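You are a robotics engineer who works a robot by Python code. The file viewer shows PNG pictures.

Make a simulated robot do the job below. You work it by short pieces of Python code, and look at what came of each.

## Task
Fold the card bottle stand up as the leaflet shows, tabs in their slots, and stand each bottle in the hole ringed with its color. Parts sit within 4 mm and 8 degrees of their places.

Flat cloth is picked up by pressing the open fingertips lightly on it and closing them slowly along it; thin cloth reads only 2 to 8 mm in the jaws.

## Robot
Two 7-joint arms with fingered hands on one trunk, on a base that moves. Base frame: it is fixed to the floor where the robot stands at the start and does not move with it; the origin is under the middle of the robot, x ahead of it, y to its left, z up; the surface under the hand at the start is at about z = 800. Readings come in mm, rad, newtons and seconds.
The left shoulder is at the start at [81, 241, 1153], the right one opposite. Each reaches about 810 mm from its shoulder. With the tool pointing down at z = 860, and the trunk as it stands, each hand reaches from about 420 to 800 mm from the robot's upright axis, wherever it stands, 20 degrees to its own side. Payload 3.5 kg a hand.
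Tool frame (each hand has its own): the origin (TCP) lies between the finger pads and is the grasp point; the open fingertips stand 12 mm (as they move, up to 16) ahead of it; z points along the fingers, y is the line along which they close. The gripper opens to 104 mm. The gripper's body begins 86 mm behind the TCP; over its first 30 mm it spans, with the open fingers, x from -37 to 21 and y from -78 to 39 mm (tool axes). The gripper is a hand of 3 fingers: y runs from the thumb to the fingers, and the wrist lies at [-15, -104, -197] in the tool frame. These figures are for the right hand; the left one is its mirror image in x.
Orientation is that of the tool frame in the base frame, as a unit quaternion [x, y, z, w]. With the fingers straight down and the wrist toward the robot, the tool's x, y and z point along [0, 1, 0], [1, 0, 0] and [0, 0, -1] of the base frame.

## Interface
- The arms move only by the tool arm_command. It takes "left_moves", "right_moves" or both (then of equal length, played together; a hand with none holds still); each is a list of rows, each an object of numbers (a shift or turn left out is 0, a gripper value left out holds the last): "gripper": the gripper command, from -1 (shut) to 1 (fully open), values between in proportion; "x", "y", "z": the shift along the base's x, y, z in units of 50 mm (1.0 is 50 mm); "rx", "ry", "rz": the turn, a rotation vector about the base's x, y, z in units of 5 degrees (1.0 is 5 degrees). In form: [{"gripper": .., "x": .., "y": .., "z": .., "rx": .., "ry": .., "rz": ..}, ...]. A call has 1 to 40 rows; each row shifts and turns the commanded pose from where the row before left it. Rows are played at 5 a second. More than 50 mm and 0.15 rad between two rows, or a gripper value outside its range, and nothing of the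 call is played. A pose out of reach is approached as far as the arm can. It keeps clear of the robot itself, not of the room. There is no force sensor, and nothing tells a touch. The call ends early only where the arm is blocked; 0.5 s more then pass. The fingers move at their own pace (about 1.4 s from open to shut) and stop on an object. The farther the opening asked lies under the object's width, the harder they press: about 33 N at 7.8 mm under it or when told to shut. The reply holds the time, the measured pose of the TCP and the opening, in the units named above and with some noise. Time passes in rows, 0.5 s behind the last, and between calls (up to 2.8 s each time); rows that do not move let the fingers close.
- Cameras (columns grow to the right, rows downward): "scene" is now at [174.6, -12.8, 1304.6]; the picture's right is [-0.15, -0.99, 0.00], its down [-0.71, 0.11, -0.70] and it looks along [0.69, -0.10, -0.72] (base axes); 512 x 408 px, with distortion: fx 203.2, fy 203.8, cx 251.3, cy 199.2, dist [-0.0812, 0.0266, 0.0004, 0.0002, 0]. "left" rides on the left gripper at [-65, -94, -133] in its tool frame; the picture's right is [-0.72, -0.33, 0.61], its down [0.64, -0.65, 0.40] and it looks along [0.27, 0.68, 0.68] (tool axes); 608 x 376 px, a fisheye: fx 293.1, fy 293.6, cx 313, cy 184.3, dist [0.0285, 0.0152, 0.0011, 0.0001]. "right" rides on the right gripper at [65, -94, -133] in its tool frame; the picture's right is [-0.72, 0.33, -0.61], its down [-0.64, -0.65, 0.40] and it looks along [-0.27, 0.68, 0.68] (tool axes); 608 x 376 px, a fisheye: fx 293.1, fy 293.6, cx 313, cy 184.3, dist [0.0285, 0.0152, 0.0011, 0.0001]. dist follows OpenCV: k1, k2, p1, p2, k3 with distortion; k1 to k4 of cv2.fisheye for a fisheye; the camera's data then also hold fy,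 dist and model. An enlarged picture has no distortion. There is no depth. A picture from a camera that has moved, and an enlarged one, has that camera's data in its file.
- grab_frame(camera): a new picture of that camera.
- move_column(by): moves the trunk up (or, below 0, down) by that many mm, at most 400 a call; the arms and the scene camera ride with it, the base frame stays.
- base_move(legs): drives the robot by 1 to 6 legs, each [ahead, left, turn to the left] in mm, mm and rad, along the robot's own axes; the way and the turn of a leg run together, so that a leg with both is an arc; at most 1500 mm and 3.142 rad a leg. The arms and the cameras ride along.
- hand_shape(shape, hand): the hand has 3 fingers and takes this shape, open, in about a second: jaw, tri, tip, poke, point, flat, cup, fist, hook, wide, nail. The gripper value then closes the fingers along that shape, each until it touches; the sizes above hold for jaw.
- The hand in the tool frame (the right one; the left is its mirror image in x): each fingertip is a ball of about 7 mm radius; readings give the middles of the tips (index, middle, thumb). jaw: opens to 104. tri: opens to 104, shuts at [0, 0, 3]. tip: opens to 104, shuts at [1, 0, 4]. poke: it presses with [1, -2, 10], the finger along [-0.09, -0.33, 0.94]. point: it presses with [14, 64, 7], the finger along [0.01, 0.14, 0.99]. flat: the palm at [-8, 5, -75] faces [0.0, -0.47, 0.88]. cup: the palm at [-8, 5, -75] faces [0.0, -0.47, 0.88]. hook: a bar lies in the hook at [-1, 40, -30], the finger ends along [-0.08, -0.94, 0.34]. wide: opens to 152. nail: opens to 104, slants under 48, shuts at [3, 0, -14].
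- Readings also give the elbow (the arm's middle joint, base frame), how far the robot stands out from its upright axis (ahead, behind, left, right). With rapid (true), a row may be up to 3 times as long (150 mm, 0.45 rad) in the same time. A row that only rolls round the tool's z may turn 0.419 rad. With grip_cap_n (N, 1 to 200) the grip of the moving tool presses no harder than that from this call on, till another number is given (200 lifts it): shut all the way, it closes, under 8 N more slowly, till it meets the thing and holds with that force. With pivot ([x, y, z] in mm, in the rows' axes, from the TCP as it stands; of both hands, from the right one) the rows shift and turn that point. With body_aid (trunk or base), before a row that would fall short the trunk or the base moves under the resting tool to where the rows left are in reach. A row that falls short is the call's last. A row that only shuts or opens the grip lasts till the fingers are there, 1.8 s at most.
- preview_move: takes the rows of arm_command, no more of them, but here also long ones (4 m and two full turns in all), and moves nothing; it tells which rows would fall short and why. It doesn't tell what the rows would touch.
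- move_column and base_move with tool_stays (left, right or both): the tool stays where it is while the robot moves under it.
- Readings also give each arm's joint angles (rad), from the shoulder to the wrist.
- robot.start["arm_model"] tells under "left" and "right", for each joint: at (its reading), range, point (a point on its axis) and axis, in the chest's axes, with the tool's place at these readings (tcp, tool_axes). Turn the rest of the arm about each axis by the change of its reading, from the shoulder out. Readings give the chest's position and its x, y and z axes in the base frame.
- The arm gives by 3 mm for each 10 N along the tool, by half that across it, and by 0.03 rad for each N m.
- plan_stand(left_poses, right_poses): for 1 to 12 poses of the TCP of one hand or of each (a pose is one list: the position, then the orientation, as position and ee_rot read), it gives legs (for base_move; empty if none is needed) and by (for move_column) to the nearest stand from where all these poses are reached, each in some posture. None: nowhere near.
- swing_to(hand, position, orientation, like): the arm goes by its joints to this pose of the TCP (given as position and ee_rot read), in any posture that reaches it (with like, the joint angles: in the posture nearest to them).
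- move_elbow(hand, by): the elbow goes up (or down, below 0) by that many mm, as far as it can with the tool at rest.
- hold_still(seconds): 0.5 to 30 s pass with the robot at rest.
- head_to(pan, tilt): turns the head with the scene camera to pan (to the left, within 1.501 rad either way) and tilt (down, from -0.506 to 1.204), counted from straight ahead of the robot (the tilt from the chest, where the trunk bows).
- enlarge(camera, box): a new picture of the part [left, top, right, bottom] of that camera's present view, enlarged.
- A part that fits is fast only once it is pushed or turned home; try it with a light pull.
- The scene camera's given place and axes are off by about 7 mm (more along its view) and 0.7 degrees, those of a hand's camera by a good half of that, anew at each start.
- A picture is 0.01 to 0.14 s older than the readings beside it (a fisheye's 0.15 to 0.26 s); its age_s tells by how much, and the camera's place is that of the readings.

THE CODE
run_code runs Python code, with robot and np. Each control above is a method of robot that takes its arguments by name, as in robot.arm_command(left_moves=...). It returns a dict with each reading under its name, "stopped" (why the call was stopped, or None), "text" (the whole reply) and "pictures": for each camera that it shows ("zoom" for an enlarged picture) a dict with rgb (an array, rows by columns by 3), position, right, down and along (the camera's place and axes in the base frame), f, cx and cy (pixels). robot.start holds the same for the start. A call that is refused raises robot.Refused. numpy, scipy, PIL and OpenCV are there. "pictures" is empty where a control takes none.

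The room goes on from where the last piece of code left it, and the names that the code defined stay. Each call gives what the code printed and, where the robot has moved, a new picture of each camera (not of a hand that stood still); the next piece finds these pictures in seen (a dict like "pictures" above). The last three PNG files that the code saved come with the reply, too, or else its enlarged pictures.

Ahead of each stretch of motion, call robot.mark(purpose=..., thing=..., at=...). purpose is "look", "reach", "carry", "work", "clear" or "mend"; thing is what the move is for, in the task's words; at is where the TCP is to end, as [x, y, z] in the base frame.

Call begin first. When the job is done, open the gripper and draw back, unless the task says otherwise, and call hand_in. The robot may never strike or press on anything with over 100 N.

Request:
begin()

```text
The code runs in /workdir/runs/start0.
time: 0.0
left_position: [516.3, 92.6, 1125.2]
left_ee_rot: [0.707, 0.707, 0.0, 0.0]
left_opening: 103.7
left_shape: jaw
left_fingertips: [[-5.8, 57.8, 2.3], [10.5, 59.5, 4.2], [-0.2, -58.7, 2.9]]
left_joint angles: [1.712, 0.382, -0.937, 1.854, 1.011, -2.011, 1.138]
left_elbow: [371.4, 333.3, 1162.7]
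right_position: [389.6, -308.0, 1062.2]
right_ee_rot: [0.707, 0.707, 0.0, -0.001]
right_opening: 103.6
right_shape: jaw
right_fingertips: [[6.1, 57.8, 3.1], [-11.2, 59.0, 4.0], [-0.2, -59.3, 1.9]]
right_joint angles: [0.902, 1.058, -0.037, 2.475, 1.278, -2.0, 0.871]
right_elbow: [201.5, -502.4, 1059.8]
trunk travel left (down, up): [-250.0, 504.0]
robot x, y, heading: [1.1, 1.7, -0.002]
stands out: [592.0, 240.0, 401.0, 580.0]
chest position: [61.5, -1.2, 1155.7]
chest axes: [[0.9853, 0.0, -0.1709], [0.0, 1.0, 0.0], [0.1709, 0.0, 0.9853]]
head pan, tilt: [-0.15, 0.801]
at 0 s; pictures: scene, right, left
```

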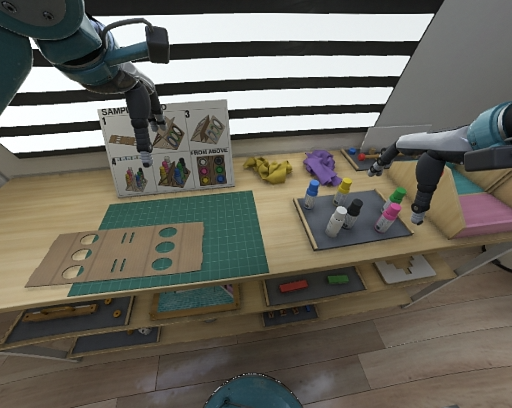

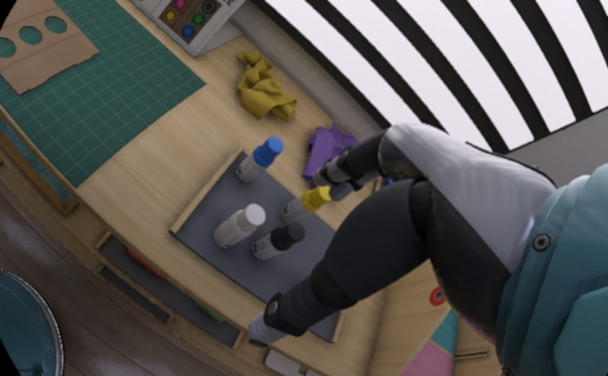

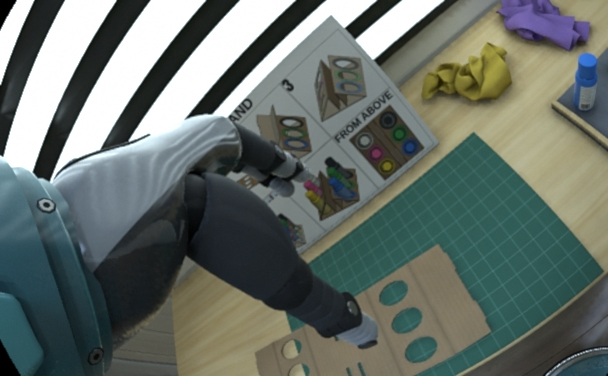

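```python
from PIL import Image
import json
def save(p,name): Image.fromarray(p['rgb']).save(name)
r=robot.enlarge(camera='scene',box=[90,90,245,205]); save(r['pictures']['zoom'],'leaf.png')
print(r['text'])
r=robot.enlarge(camera='scene',box=[15,205,220,305]); save(r['pictures']['zoom'],'card.png')
r=robot.enlarge(camera='left',box=[220,10,450,260]); save(r['pictures']['zoom'],'leaf2.png')
print(robot.start.keys())
print({k:v for k,v in r['pictures']['zoom'].items() if k!='rgb'}, r['pictures']['zoom']['rgb'].shape)
```

```text
3.11 times; it has an f, cx and cy of its own
dict_keys(['stopped', 'text', 'time', 'left_position', 'left_ee_rot', 'left_opening', 'left_shape', 'left_fingertips', 'left_joint angles', 'left_elbow', 'right_position', 'right_ee_rot', 'right_opening', 'right_shape', 'right_fingertips', 'right_joint angles', 'right_elbow', 'trunk travel left (down, up)', 'robot x, y, heading', 'stands out', 'chest position', 'chest axes', 'head pan, tilt', 'pictures', 'arm_model'])
{'position': array([ 421.4,   27. , 1258.5]), 'right': array([-0.3272, -0.7188, -0.6133]), 'down': array([-0.6528,  0.6413, -0.4033]), 'along': array([ 0.6832,  0.2684, -0.6791]), 'f': 607.8, 'cx': 244.0, 'cy': 436.2, 'age_s': 0.224} (608, 608, 3)
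at 0 s; pictures: leaf.png, card.png, leaf2.png
```

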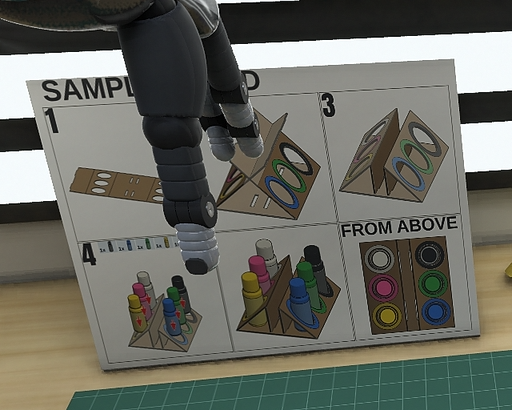

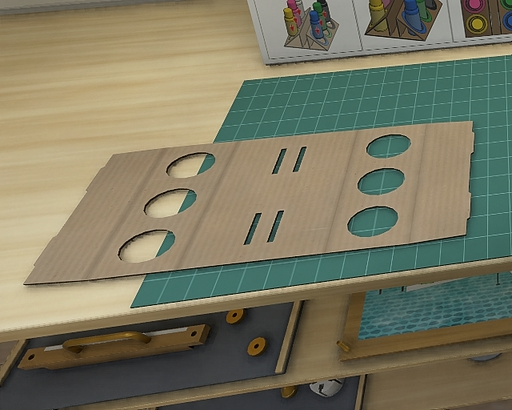

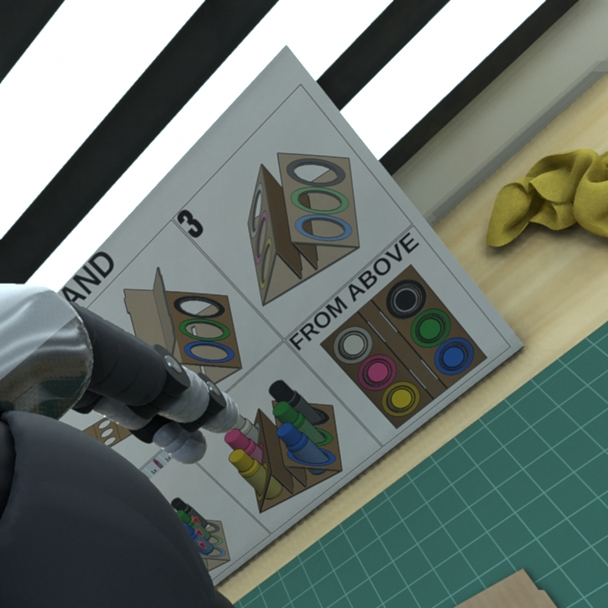

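```python
def zoom(cam,box,name,scale=2):
    r=robot.enlarge(camera=cam,box=box); p=r['pictures']['zoom']
    im=Image.fromarray(p['rgb']); 
    if scale!=1: im=im.resize((im.width*scale,im.height*scale),Image.LANCZOS)
    im.save(name); print(r['text']); return p
z1=zoom('scene',[150,100,235,160],'a.png')
z2=zoom('scene',[105,145,200,200],'b.png')
z3=zoom('left',[255,45,380,165],'c.png')
```

```text
5.77 times; it has an f, cx and cy of its own
5.06 times; it has an f, cx and cy of its own
4.46 times; it has an f, cx and cy of its own
at 0 s; pictures: a.png, b.png, c.png
```

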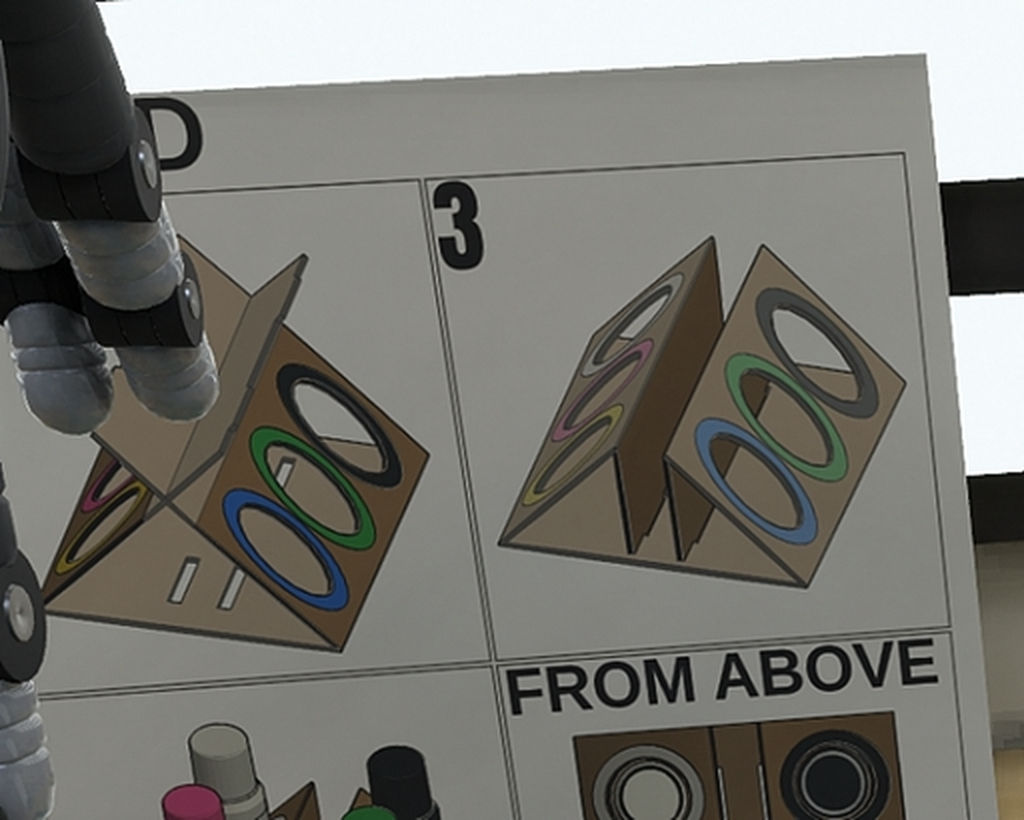

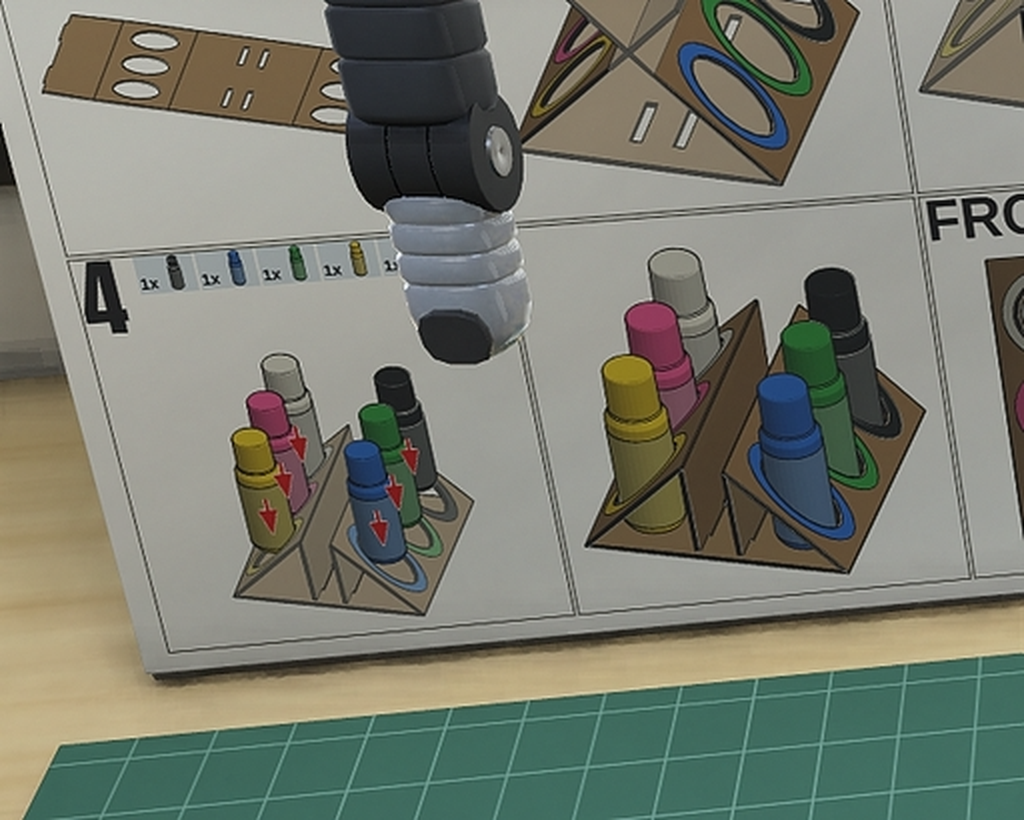

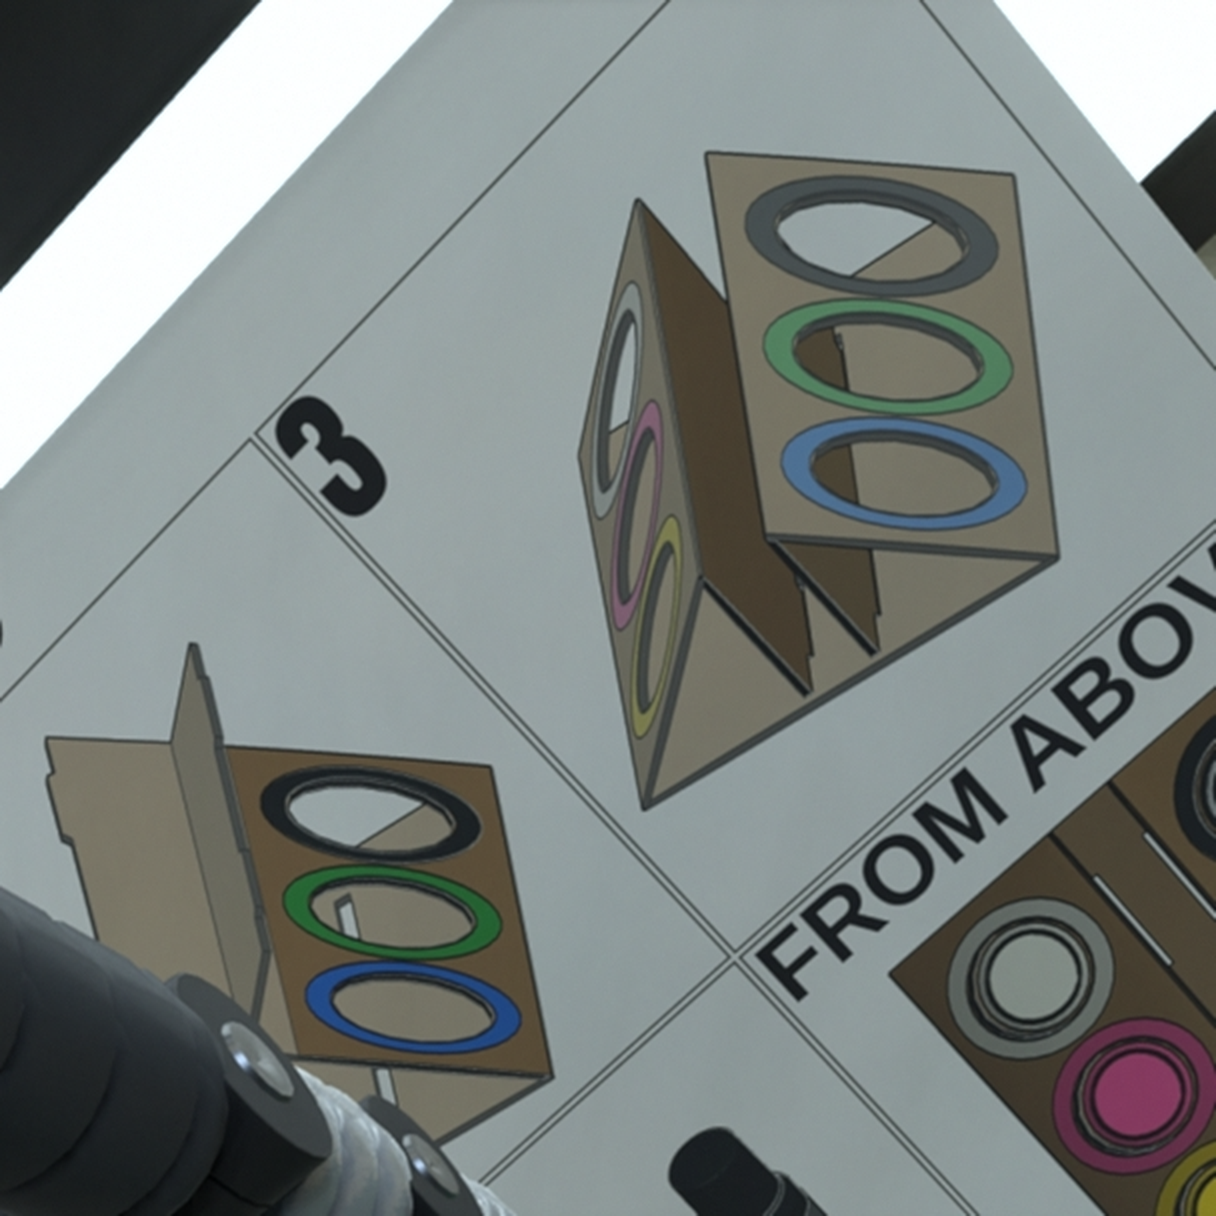

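```python
import cv2
from scipy.spatial.transform import Rotation as R
from scipy.ndimage import map_coordinates
def proj(p,X):
    X=np.asarray(X,float); d=X-np.array(p['position'])
    x=d@np.array(p['right']); y=d@np.array(p['down']); z=d@np.array(p['along'])
    a=x/z;b=y/z
    fx=p['f']; fy=p.get('fy',fx); dist=p.get('dist'); model=p.get('model')
    if dist is not None and len(dist)==4:
        r=np.hypot(x,y); th=np.arctan2(r,z); k=dist
        td=th*(1+k[0]*th**2+k[1]*th**4+k[2]*th**6+k[3]*th**8); a=td*x/np.maximum(r,1e-9); b=td*y/np.maximum(r,1e-9)
    elif dist is not None:
        k1,k2,p1,p2,k3=dist; r2=a*a+b*b; s=1+k1*r2+k2*r2**2+k3*r2**3
        a,b=a*s+2*p1*a*b+p2*(r2+2*a*a), b*s+p1*(r2+2*b*b)+2*p2*a*b
    return np.stack([fx*a+p['cx'],fy*b+p['cy']],-1)
def ray(p,uv):
    fx=p['f']; fy=p.get('fy',fx); dist=p.get('dist')
    K=np.array([[fx,0,p['cx']],[0,fy,p['cy']],[0,0,1.]])
    pt=np.array(uv,float).reshape(1,1,2)
    if dist is not None and len(dist)==4: n=cv2.fisheye.undistortPoints(pt,K,np.array(dist,float))[0,0]
    elif dist is not None: n=cv2.undistortPoints(pt,K,np.array(dist,float))[0,0]
    else: n=np.array([(uv[0]-p['cx'])/fx,(uv[1]-p['cy'])/fy])
    d=n[0]*np.array(p['right'])+n[1]*np.array(p['down'])+np.array(p['along']); return d/np.linalg.norm(d)
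def onz(p,uv,z):
    d=ray(p,uv); o=np.array(p['position']); return o+d*(z-o[2])/d[2]
def tri(obs):
    A=np.zeros((3,3));b=np.zeros(3)
    for p,uv in obs:
        d=ray(p,uv);M=np.eye(3)-np.outer(d,d);A+=M;b+=M@np.array(p['position'])
    X=np.linalg.solve(A,b)
    return X,[round(float(np.linalg.norm(np.cross(X-np.array(p['position']),ray(p,uv)))),1) for p,uv in obs]
def ortho(ps,x0,x1,y0,y1,z,s=3,grid=20):
    if isinstance(ps,dict): ps=[ps]
    xs=np.arange(x1,x0,-1/s); ys=np.arange(y1,y0,-1/s)
    Y,X=np.meshgrid(ys,xs); P=np.stack([X,Y,np.full_like(X,z)],-1)
    out=np.zeros(X.shape+(3,),np.uint8)
    for p in ps:
        uv=proj(p,P).astype(np.float32); h,w=p['rgb'].shape[:2]
        im=cv2.remap(p['rgb'],uv[...,0],uv[...,1],cv2.INTER_CUBIC)
        m=(uv[...,0]>1)&(uv[...,0]<w-2)&(uv[...,1]>1)&(uv[...,1]<h-2)
        out[m]=im[m]
    if grid:
        for x in range(int(np.ceil(x0/grid))*grid,int(x1),grid):
            v=int((x1-x)*s); cv2.line(out,(0,v),(8,v),(255,255,0),1); cv2.putText(out,str(x),(9,v+4),0,0.4,(255,255,0),1)
        for y in range(int(np.ceil(y0/grid))*grid,int(y1),grid):
            u=int((y1-y)*s); cv2.line(out,(u,0),(u,8),(255,255,0),1); cv2.putText(out,str(y),(u-12,20),0,0.4,(255,255,0),1)
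    return out
print({k:v for k,v in robot.start['pictures']['scene'].items() if k!='rgb'})
def Z(cam,box): return robot.enlarge(camera=cam,box=box)['pictures']['zoom']
cs=[Z('scene',[15,215,105,295]),Z('scene',[75,210,160,290]),Z('scene',[130,210,215,285])]
Image.fromarray(ortho(cs,380,640,-10,510,803,s=3)).save('o1.png')
cl=[Z('left',[240,300,380,376]),Z('left',[360,235,500,375])]
Image.fromarray(ortho(cl,380,640,-10,510,803,s=3)).save('o2.png')
cr=[Z('right',[0,0,110,100])]
Image.fromarray(ortho(cr,380,640,-10,510,803,s=3)).save('o3.png')
```

```text
{'position': array([ 174.6,  -12.8, 1304.6]), 'right': array([-0.1493, -0.9888,  0.    ]), 'down': array([-0.7102,  0.1072, -0.6958]), 'along': array([ 0.688 , -0.1039, -0.7183]), 'f': 203.2, 'cx': 251.3, 'cy': 199.2, 'fy': 203.8, 'dist': array([-0.0812,  0.0266,  0.0004,  0.0002,  0.    ]), 'model': 'radial', 'age_s': 0.014}
at 0 s; pictures: o1.png, o2.png, o3.png
```

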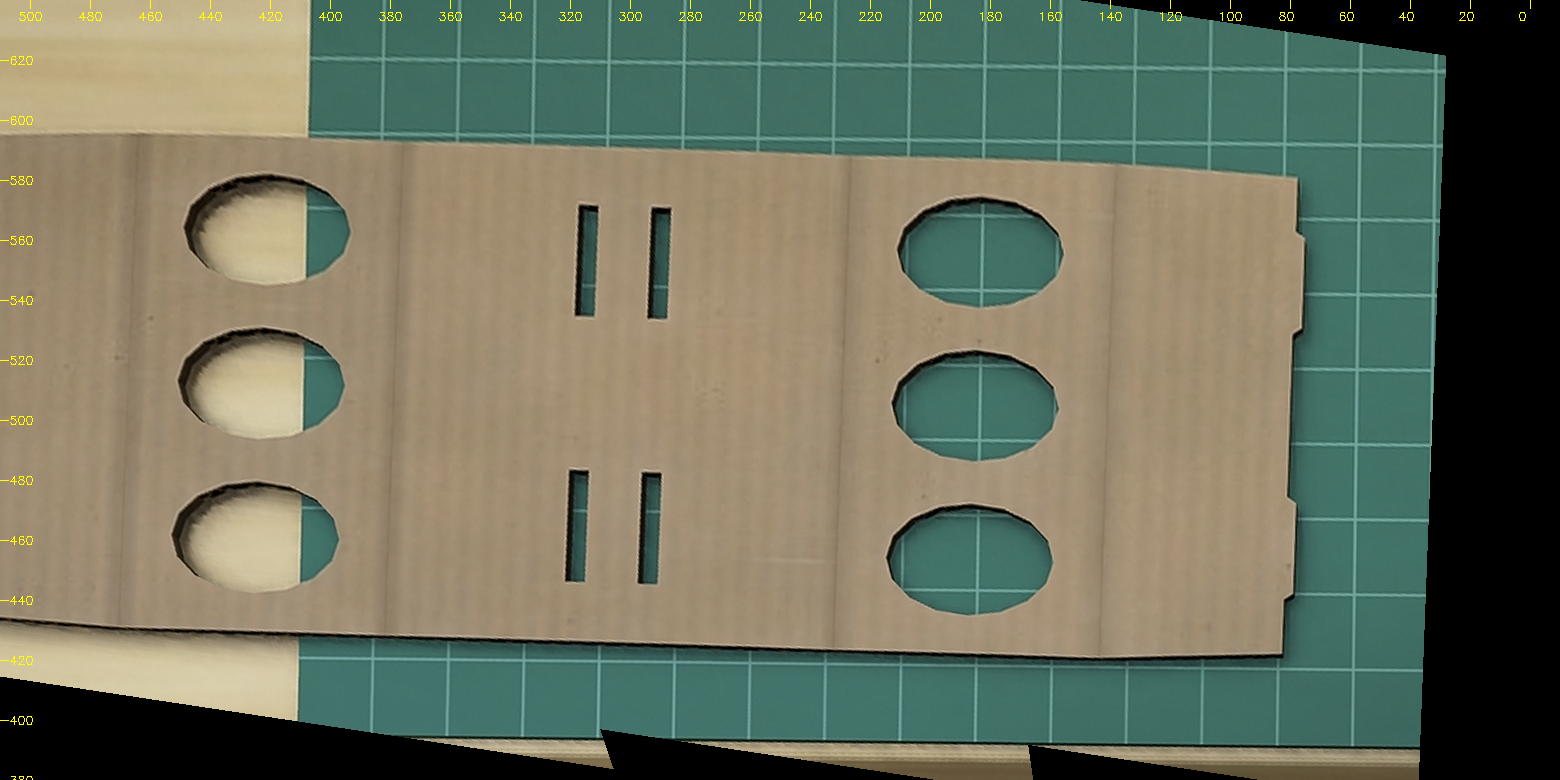

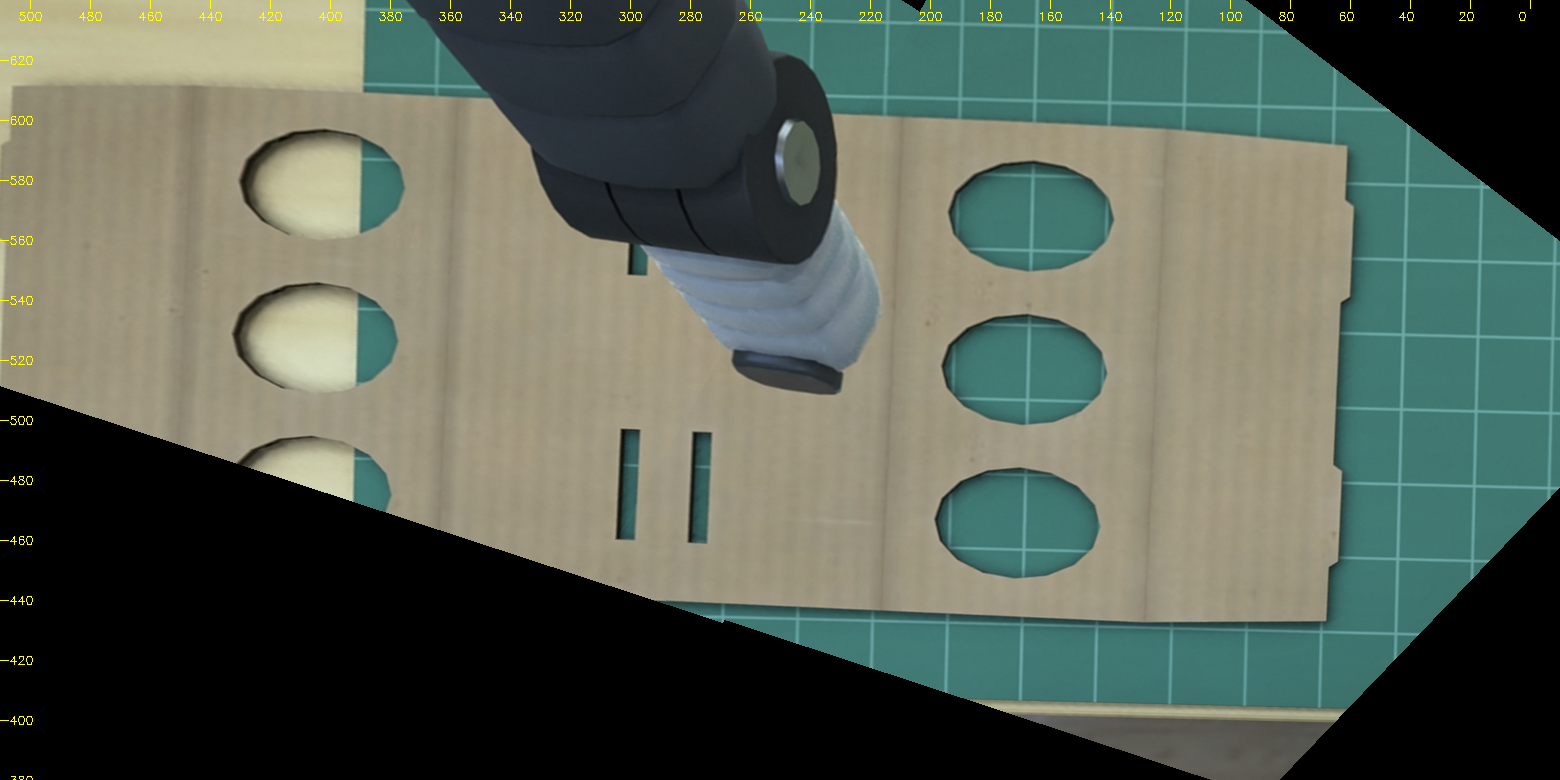

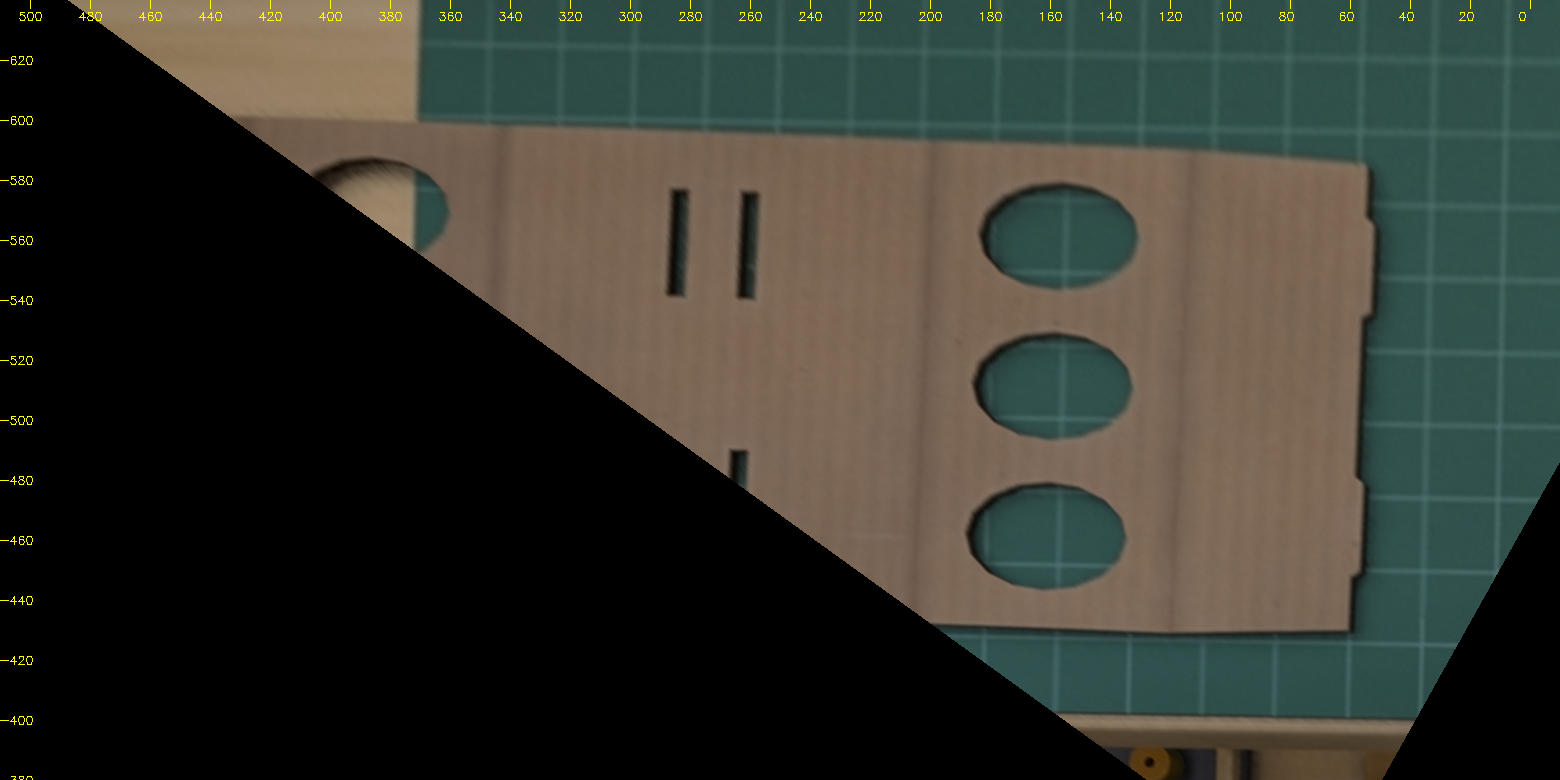

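```python
am=robot.start['arm_model']
print(json.dumps(am,default=lambda o:o.tolist()))
zb=zoom('scene',[285,165,420,260],'a.png')
zb2=zoom('right',[160,120,350,310],'b.png',1)
zb3=zoom('scene',[15,255,60,295],'c.png')
```

```text
{"left": {"at": [1.71287, 0.38293, -0.93724, 1.85371, 1.01055, -2.0101, 1.13813], "range": [[-1.15192, 2.96706], [-0.40143, 2.56563], [-2.56563, 2.56563], [0.03491, 2.51327], [-2.86234, 2.86234], [-2.00713, 2.00713], [-3.00197, 3.00197]], "point": [[20.0, 173.5, 0.0], [20.0, 240.5, 0.0], [103.1, 274.3, 11.9], [303.1, 331.8, 57.7], [325.7, 262.8, 116.8], [316.1, 107.2, 224.2], [356.2, 107.2, 186.6]], "axis": [[0.0, -1.0, 0.0], [-0.1415, 0.0, 0.9899], [-0.9182, -0.3737, -0.1313], [0.3331, -0.5491, -0.7665], [0.0504, 0.8221, -0.5671], [-0.6206, -0.4191, -0.6628], [-0.7297, -0.0009, 0.6838]], "slides": [false, false, false, false, false, false, false], "tcp": [452.8, 92.3, 47.7], "tool_axes": [[-0.0005, 1.0, 0.0008], [0.9852, 0.0003, 0.1713], [0.1713, 0.0008, -0.9852]]}, "right": {"at": [0.90164, 1.05697, -0.03752, 2.4747, 1.27793, -2.0005, 0.87074], "range": [[-1.15192, 2.96706], [-0.40143, 2.56563], [-2.56563, 2.56563], [0.03491, 2.51327], [-2.86234, 2.86234], [-2.00713, 2.00713], [-3.00197, 3.00197]], "point": [[20.0, -173.5, 0.0], [20.0, -240.5, 0.0], [54.9, -319.3, -27.6], [154.8, -502.7, -70.0], [184.8, -455.7, 5.2], [203.1, -324.0, 140.0], [243.2, -324.0, 102.3]], "axis": [[0.0, -1.0, 0.0], [-0.6204, 0.0, -0.7843], [0.3855, -0.8709, -0.3049], [-0.6593, -0.4911, 0.5693], [0.0964, 0.6957, 0.7118], [0.5235, -0.6436, 0.5582], [0.7294, 0.0, -0.6841]], "slides": [false, false, false, false, false, false, false], "tcp": [339.7, -308.9, -36.5], "tool_axes": [[-0.0006, 1.0, -0.0006], [0.9853, 0.0007, 0.1709], [0.1709, -0.0005, -0.9853]]}}
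3.56 times; it has an f, cx and cy of its own
2.80 times; it has an f, cx and cy of its own
9.56 times; it has an f, cx and cy of its own
at 0 s; pictures: a.png, b.png, c.png
```

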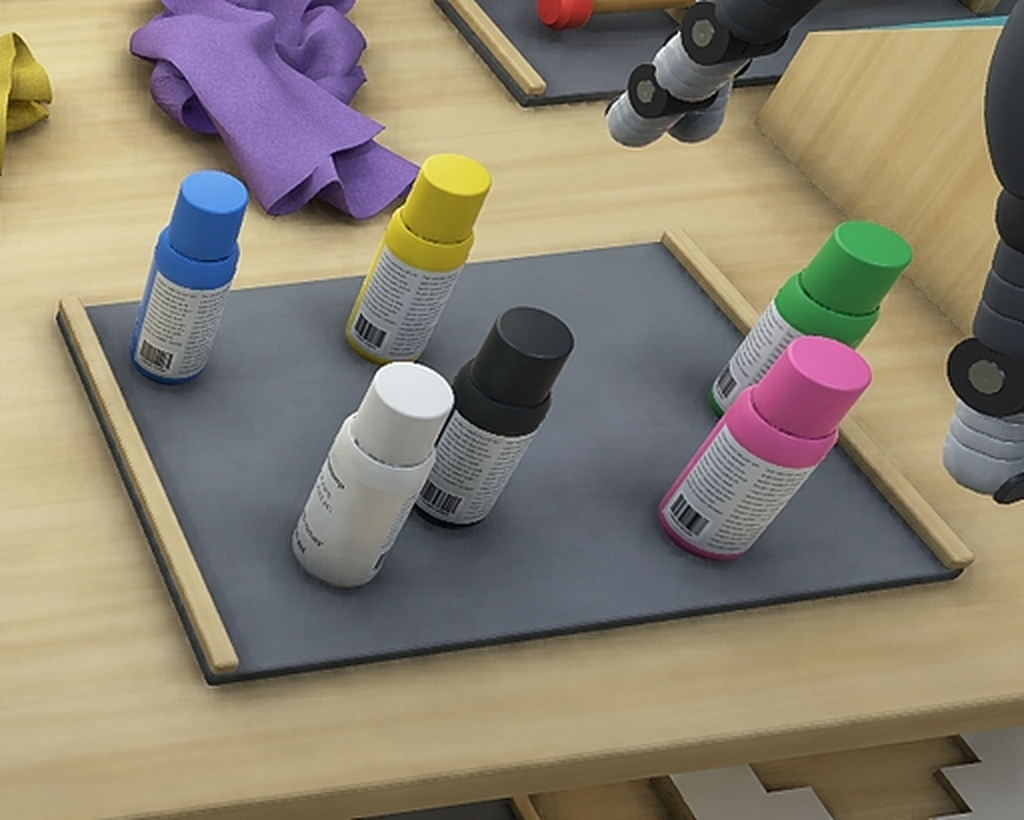

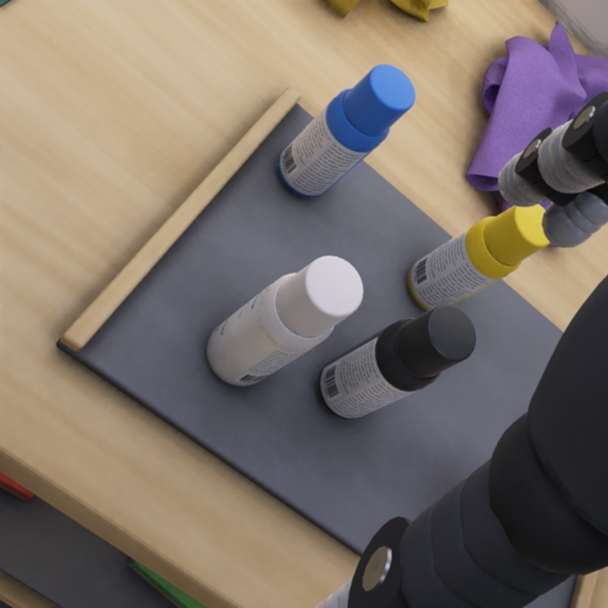

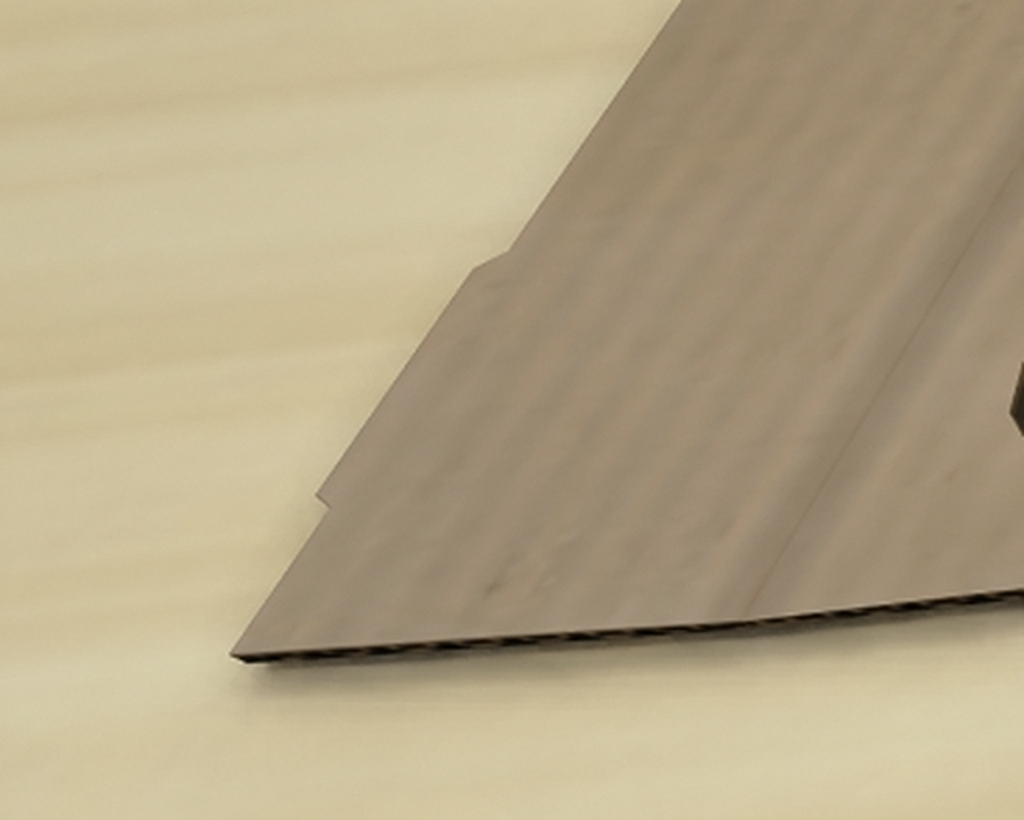

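```python
def tiles(cam,box,n=90,ov=12):
    l,t,r_,b=box; out=[]
    nx=max(1,int(np.ceil((r_-l-ov)/(n-ov)))); ny=max(1,int(np.ceil((b-t-ov)/(n*0.8-ov))))
    W,H=(512,408) if cam=='scene' else (608,376)
    for i in range(nx):
        for j in range(ny):
            x0=l+(r_-l)*i/nx-ov/2; x1=l+(r_-l)*(i+1)/nx+ov/2; y0=t+(b-t)*j/ny-ov/2; y1=t+(b-t)*(j+1)/ny+ov/2
            out.append(Z(cam,[int(max(0,x0)),int(max(0,y0)),int(min(W,x1)),int(min(H,y1))]))
    return out
V0={'scene':tiles('scene',[20,185,275,300],n=110),'left':tiles('left',[250,125,608,376],n=160),'right':tiles('right',[0,0,215,195],n=130)}
S0=robot.start
for k in V0:
    Image.fromarray(ortho(V0[k],370,740,-80,550,803,s=2)).save('o_%s.png'%k)
    print(k,len(V0[k]))
VB0={'scene':tiles('scene',[285,165,420,260],n=100),'right':tiles('right',[160,120,350,350],n=130)}
```

```text
scene 6
left 9
right 4
at 0 s; pictures: o_scene.png, o_left.png, o_right.png
```

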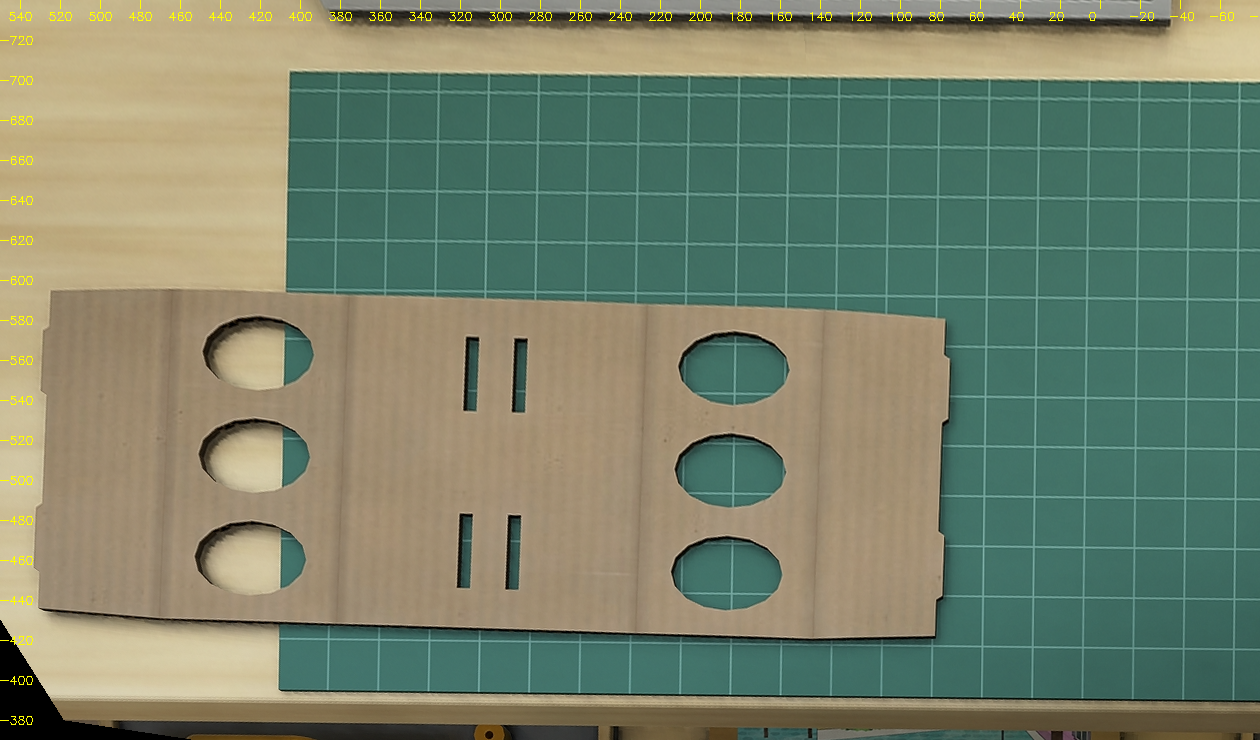

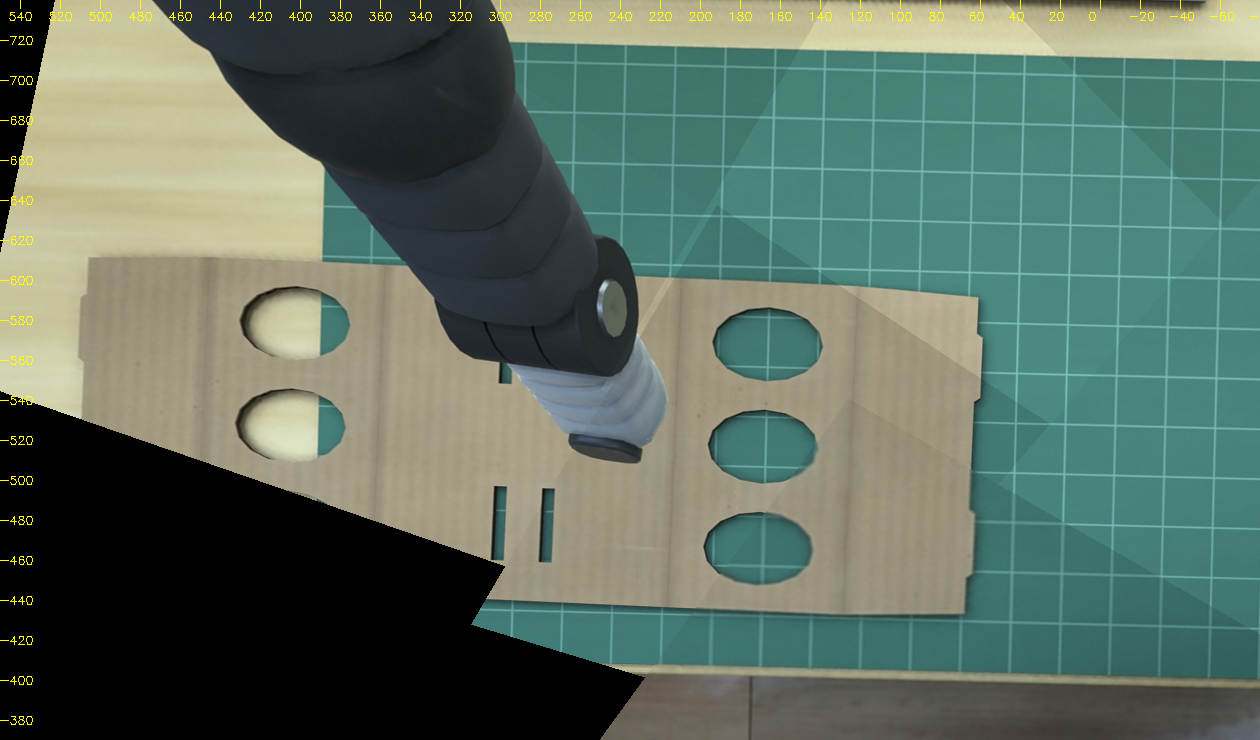

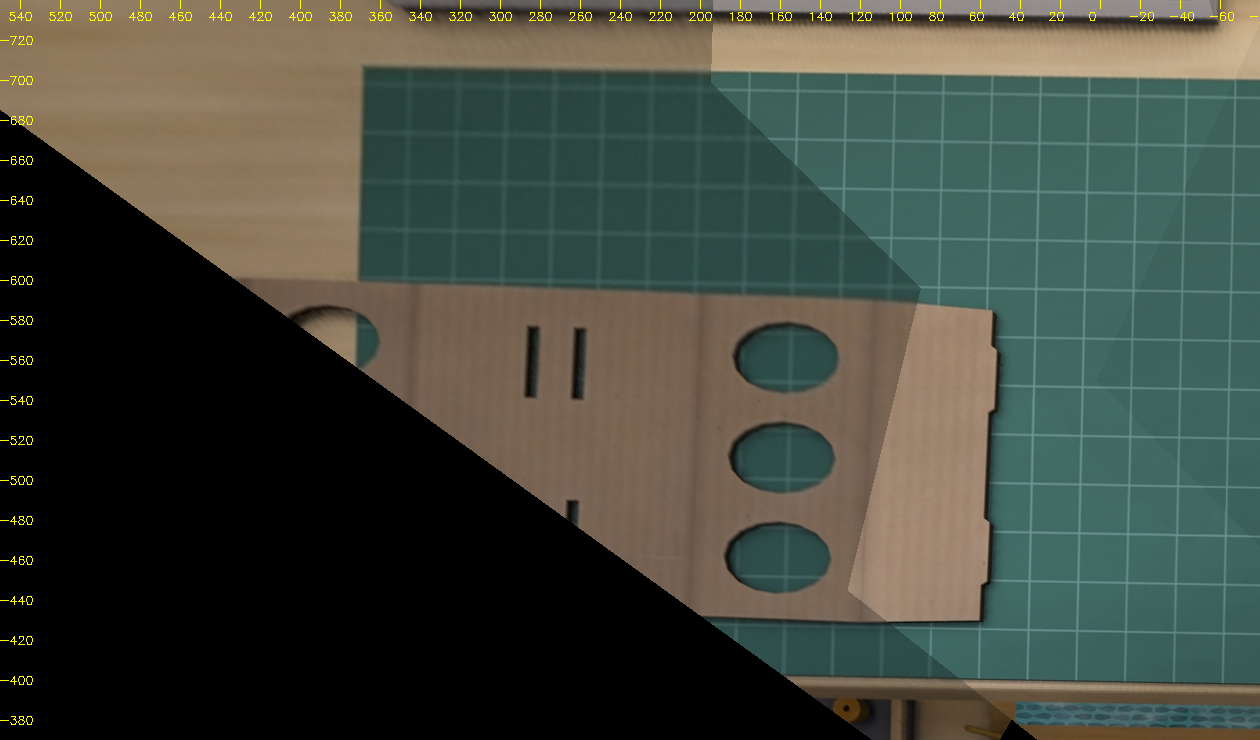

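```python
from scipy.optimize import least_squares
from scipy.ndimage import gaussian_filter
# mat frame M: origin near-left corner on mat top, axes like base (x away, y left => grid at y=-25j), z up
def T4(Rm,t): T=np.eye(4);T[:3,:3]=Rm;T[:3,3]=t;return T
def Tv(v): return T4(R.from_rotvec(v[3:6]).as_matrix(),v[:3])
def vT(T): return np.r_[T[:3,3],R.from_matrix(T[:3,:3]).as_rotvec()]
def camT(p):
    M=np.stack([p['right'],p['down'],p['along']],1); U,_,Vt=np.linalg.svd(M); return T4(U@Vt,p['position'])
def xf(p,T):
    C=T@camT(p); q=dict(p); q['position']=C[:3,3];q['right']=C[:3,0];q['down']=C[:3,1];q['along']=C[:3,2]; return q
def ap(T,X): return np.asarray(X,float)@T[:3,:3].T+T[:3,3]
def rect(p,P):
    uv=proj(p,P).astype(np.float32); h,w=p['rgb'].shape[:2]
    fr=((P-p['position'])@p['along'])>0
    return cv2.remap(p['rgb'],uv[...,0],uv[...,1],cv2.INTER_CUBIC),(uv[...,0]>1)&(uv[...,0]<w-2)&(uv[...,1]>1)&(uv[...,1]<h-2)&fr
def gridpts(ps,T,srch=6):
    # T maps nominal base coords of pictures into mat frame
    obs=[]; s=3; hw=7
    n=int((hw+srch)*s); g=np.arange(-n,n+1)/s
    t=np.arange(-hw*s,hw*s+1)/s; tx,ty=np.meshgrid(t,t,indexing='ij')
    tpl=np.maximum(np.exp(-tx**2/(2*.7**2)),np.exp(-ty**2/(2*.7**2))).astype(np.float32)
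    GX,GY=np.meshgrid(g,g,indexing='ij')
    for k,p in enumerate(ps):
        q=xf(p,T); h,w=p['rgb'].shape[:2]
        for i in range(1,13):
            for j in range(1,20):
                c=np.array([25.*i,-25.*j,0])
                if (c-q['position'])@q['along']<10: continue
                uv=proj(q,c)
                if not(5<uv[0]<w-5 and 5<uv[1]<h-5): continue
                P=np.stack([c[0]+GX,c[1]+GY,0*GX],-1); im,m=rect(q,P)
                if not m.all(): continue
                im=im.astype(np.float32)
                cc=cv2.matchTemplate(im.mean(2),tpl,cv2.TM_CCOEFF_NORMED)
                a,b=np.unravel_index(cc.argmax(),cc.shape)
                if cc[a,b]<0.72 or a in(0,cc.shape[0]-1) or b in(0,cc.shape[1]-1): continue
                sub=im[a:a+tpl.shape[0],b:b+tpl.shape[1]]
                if ((sub[...,1]-sub[...,0])>8).mean()<0.97: continue
                da=(cc[a-1,b]-cc[a+1,b])/(2*(cc[a-1,b]-2*cc[a,b]+cc[a+1,b])); db=(cc[a,b-1]-cc[a,b+1])/(2*(cc[a,b-1]-2*cc[a,b]+cc[a,b+1]))
                f=c+np.array([(a+da)/s-srch,(b+db)/s-srch,0])
                d=f-q['position']; d=T[:3,:3].T@d; obs.append((c,d/np.linalg.norm(d)))
    return obs
def locate(ps,T,it=(8,4,2),verbose=True):
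    o=np.array(ps[0]['position'],float)
    for srch in it:
        obs=gridpts(ps,T,srch)
        if len(obs)<6: print('few grid pts',len(obs)); return None
        C=np.array([a for a,b in obs]);D=np.array([b for a,b in obs]); c0=ap(T,o); R0=T[:3,:3]
        def f(v):
            Rm=R.from_rotvec(v[3:]).as_matrix()@R0; c=c0+v[:3]; d=D@Rm.T; e=C-c
            return np.cross(e,d).ravel()
        s=least_squares(f,np.zeros(6),loss='soft_l1',f_scale=0.2,x_scale=[1,1,1,.002,.002,.002]); v=s.x
        Rm=R.from_rotvec(v[3:]).as_matrix()@R0; T=T4(Rm,c0+v[:3]-Rm@o)
    if verbose: print('n',len(obs),'rms',np.sqrt((s.fun**2).mean()*3).round(3),'cam in mat',ap(T,o).round(1),'mat in nominal',vT(np.linalg.inv(T))[:3].round(1),np.degrees(vT(np.linalg.inv(T))[3:]).round(2))
    return T
def matT(x,y,z,yaw): return np.linalg.inv(T4(R.from_euler('z',yaw,degrees=True).as_matrix(),[x,y,z]))
TM={}
TM['scene']=locate(V0['scene'],matT(395.5,410,803,0.7),it=(10,6,3,2))
TM['left']=locate(V0['left'],matT(411,393,803,1.2),it=(10,6,3,2))
TM['right']=locate(V0['right'],matT(409,385,794,1.0),it=(10,6,3,2))
for k in V0:
    Image.fromarray(ortho([xf(p,TM[k]) for p in V0[k]],-20,330,-510,140,3,s=2,grid=25)).save('o_%s.png'%k)
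```

```text
n 142 rms 0.05 cam in mat [-219.3 -424.   496.8] mat in nominal [394.5 408.9 806. ] [ 0.01  0.47 -0.64]
n 173 rms 0.091 cam in mat [  -7.2 -367.6  456.8] mat in nominal [437.7 394.8 802.1] [ 0.06  0.01 -1.43]
n 58 rms 0.929 cam in mat [-154.3 -625.   360.4] mat in nominal [405.3 377.4 812.3] [-1.1   4.18  1.52]
at 0 s; pictures: o_scene.png, o_left.png, o_right.png
```

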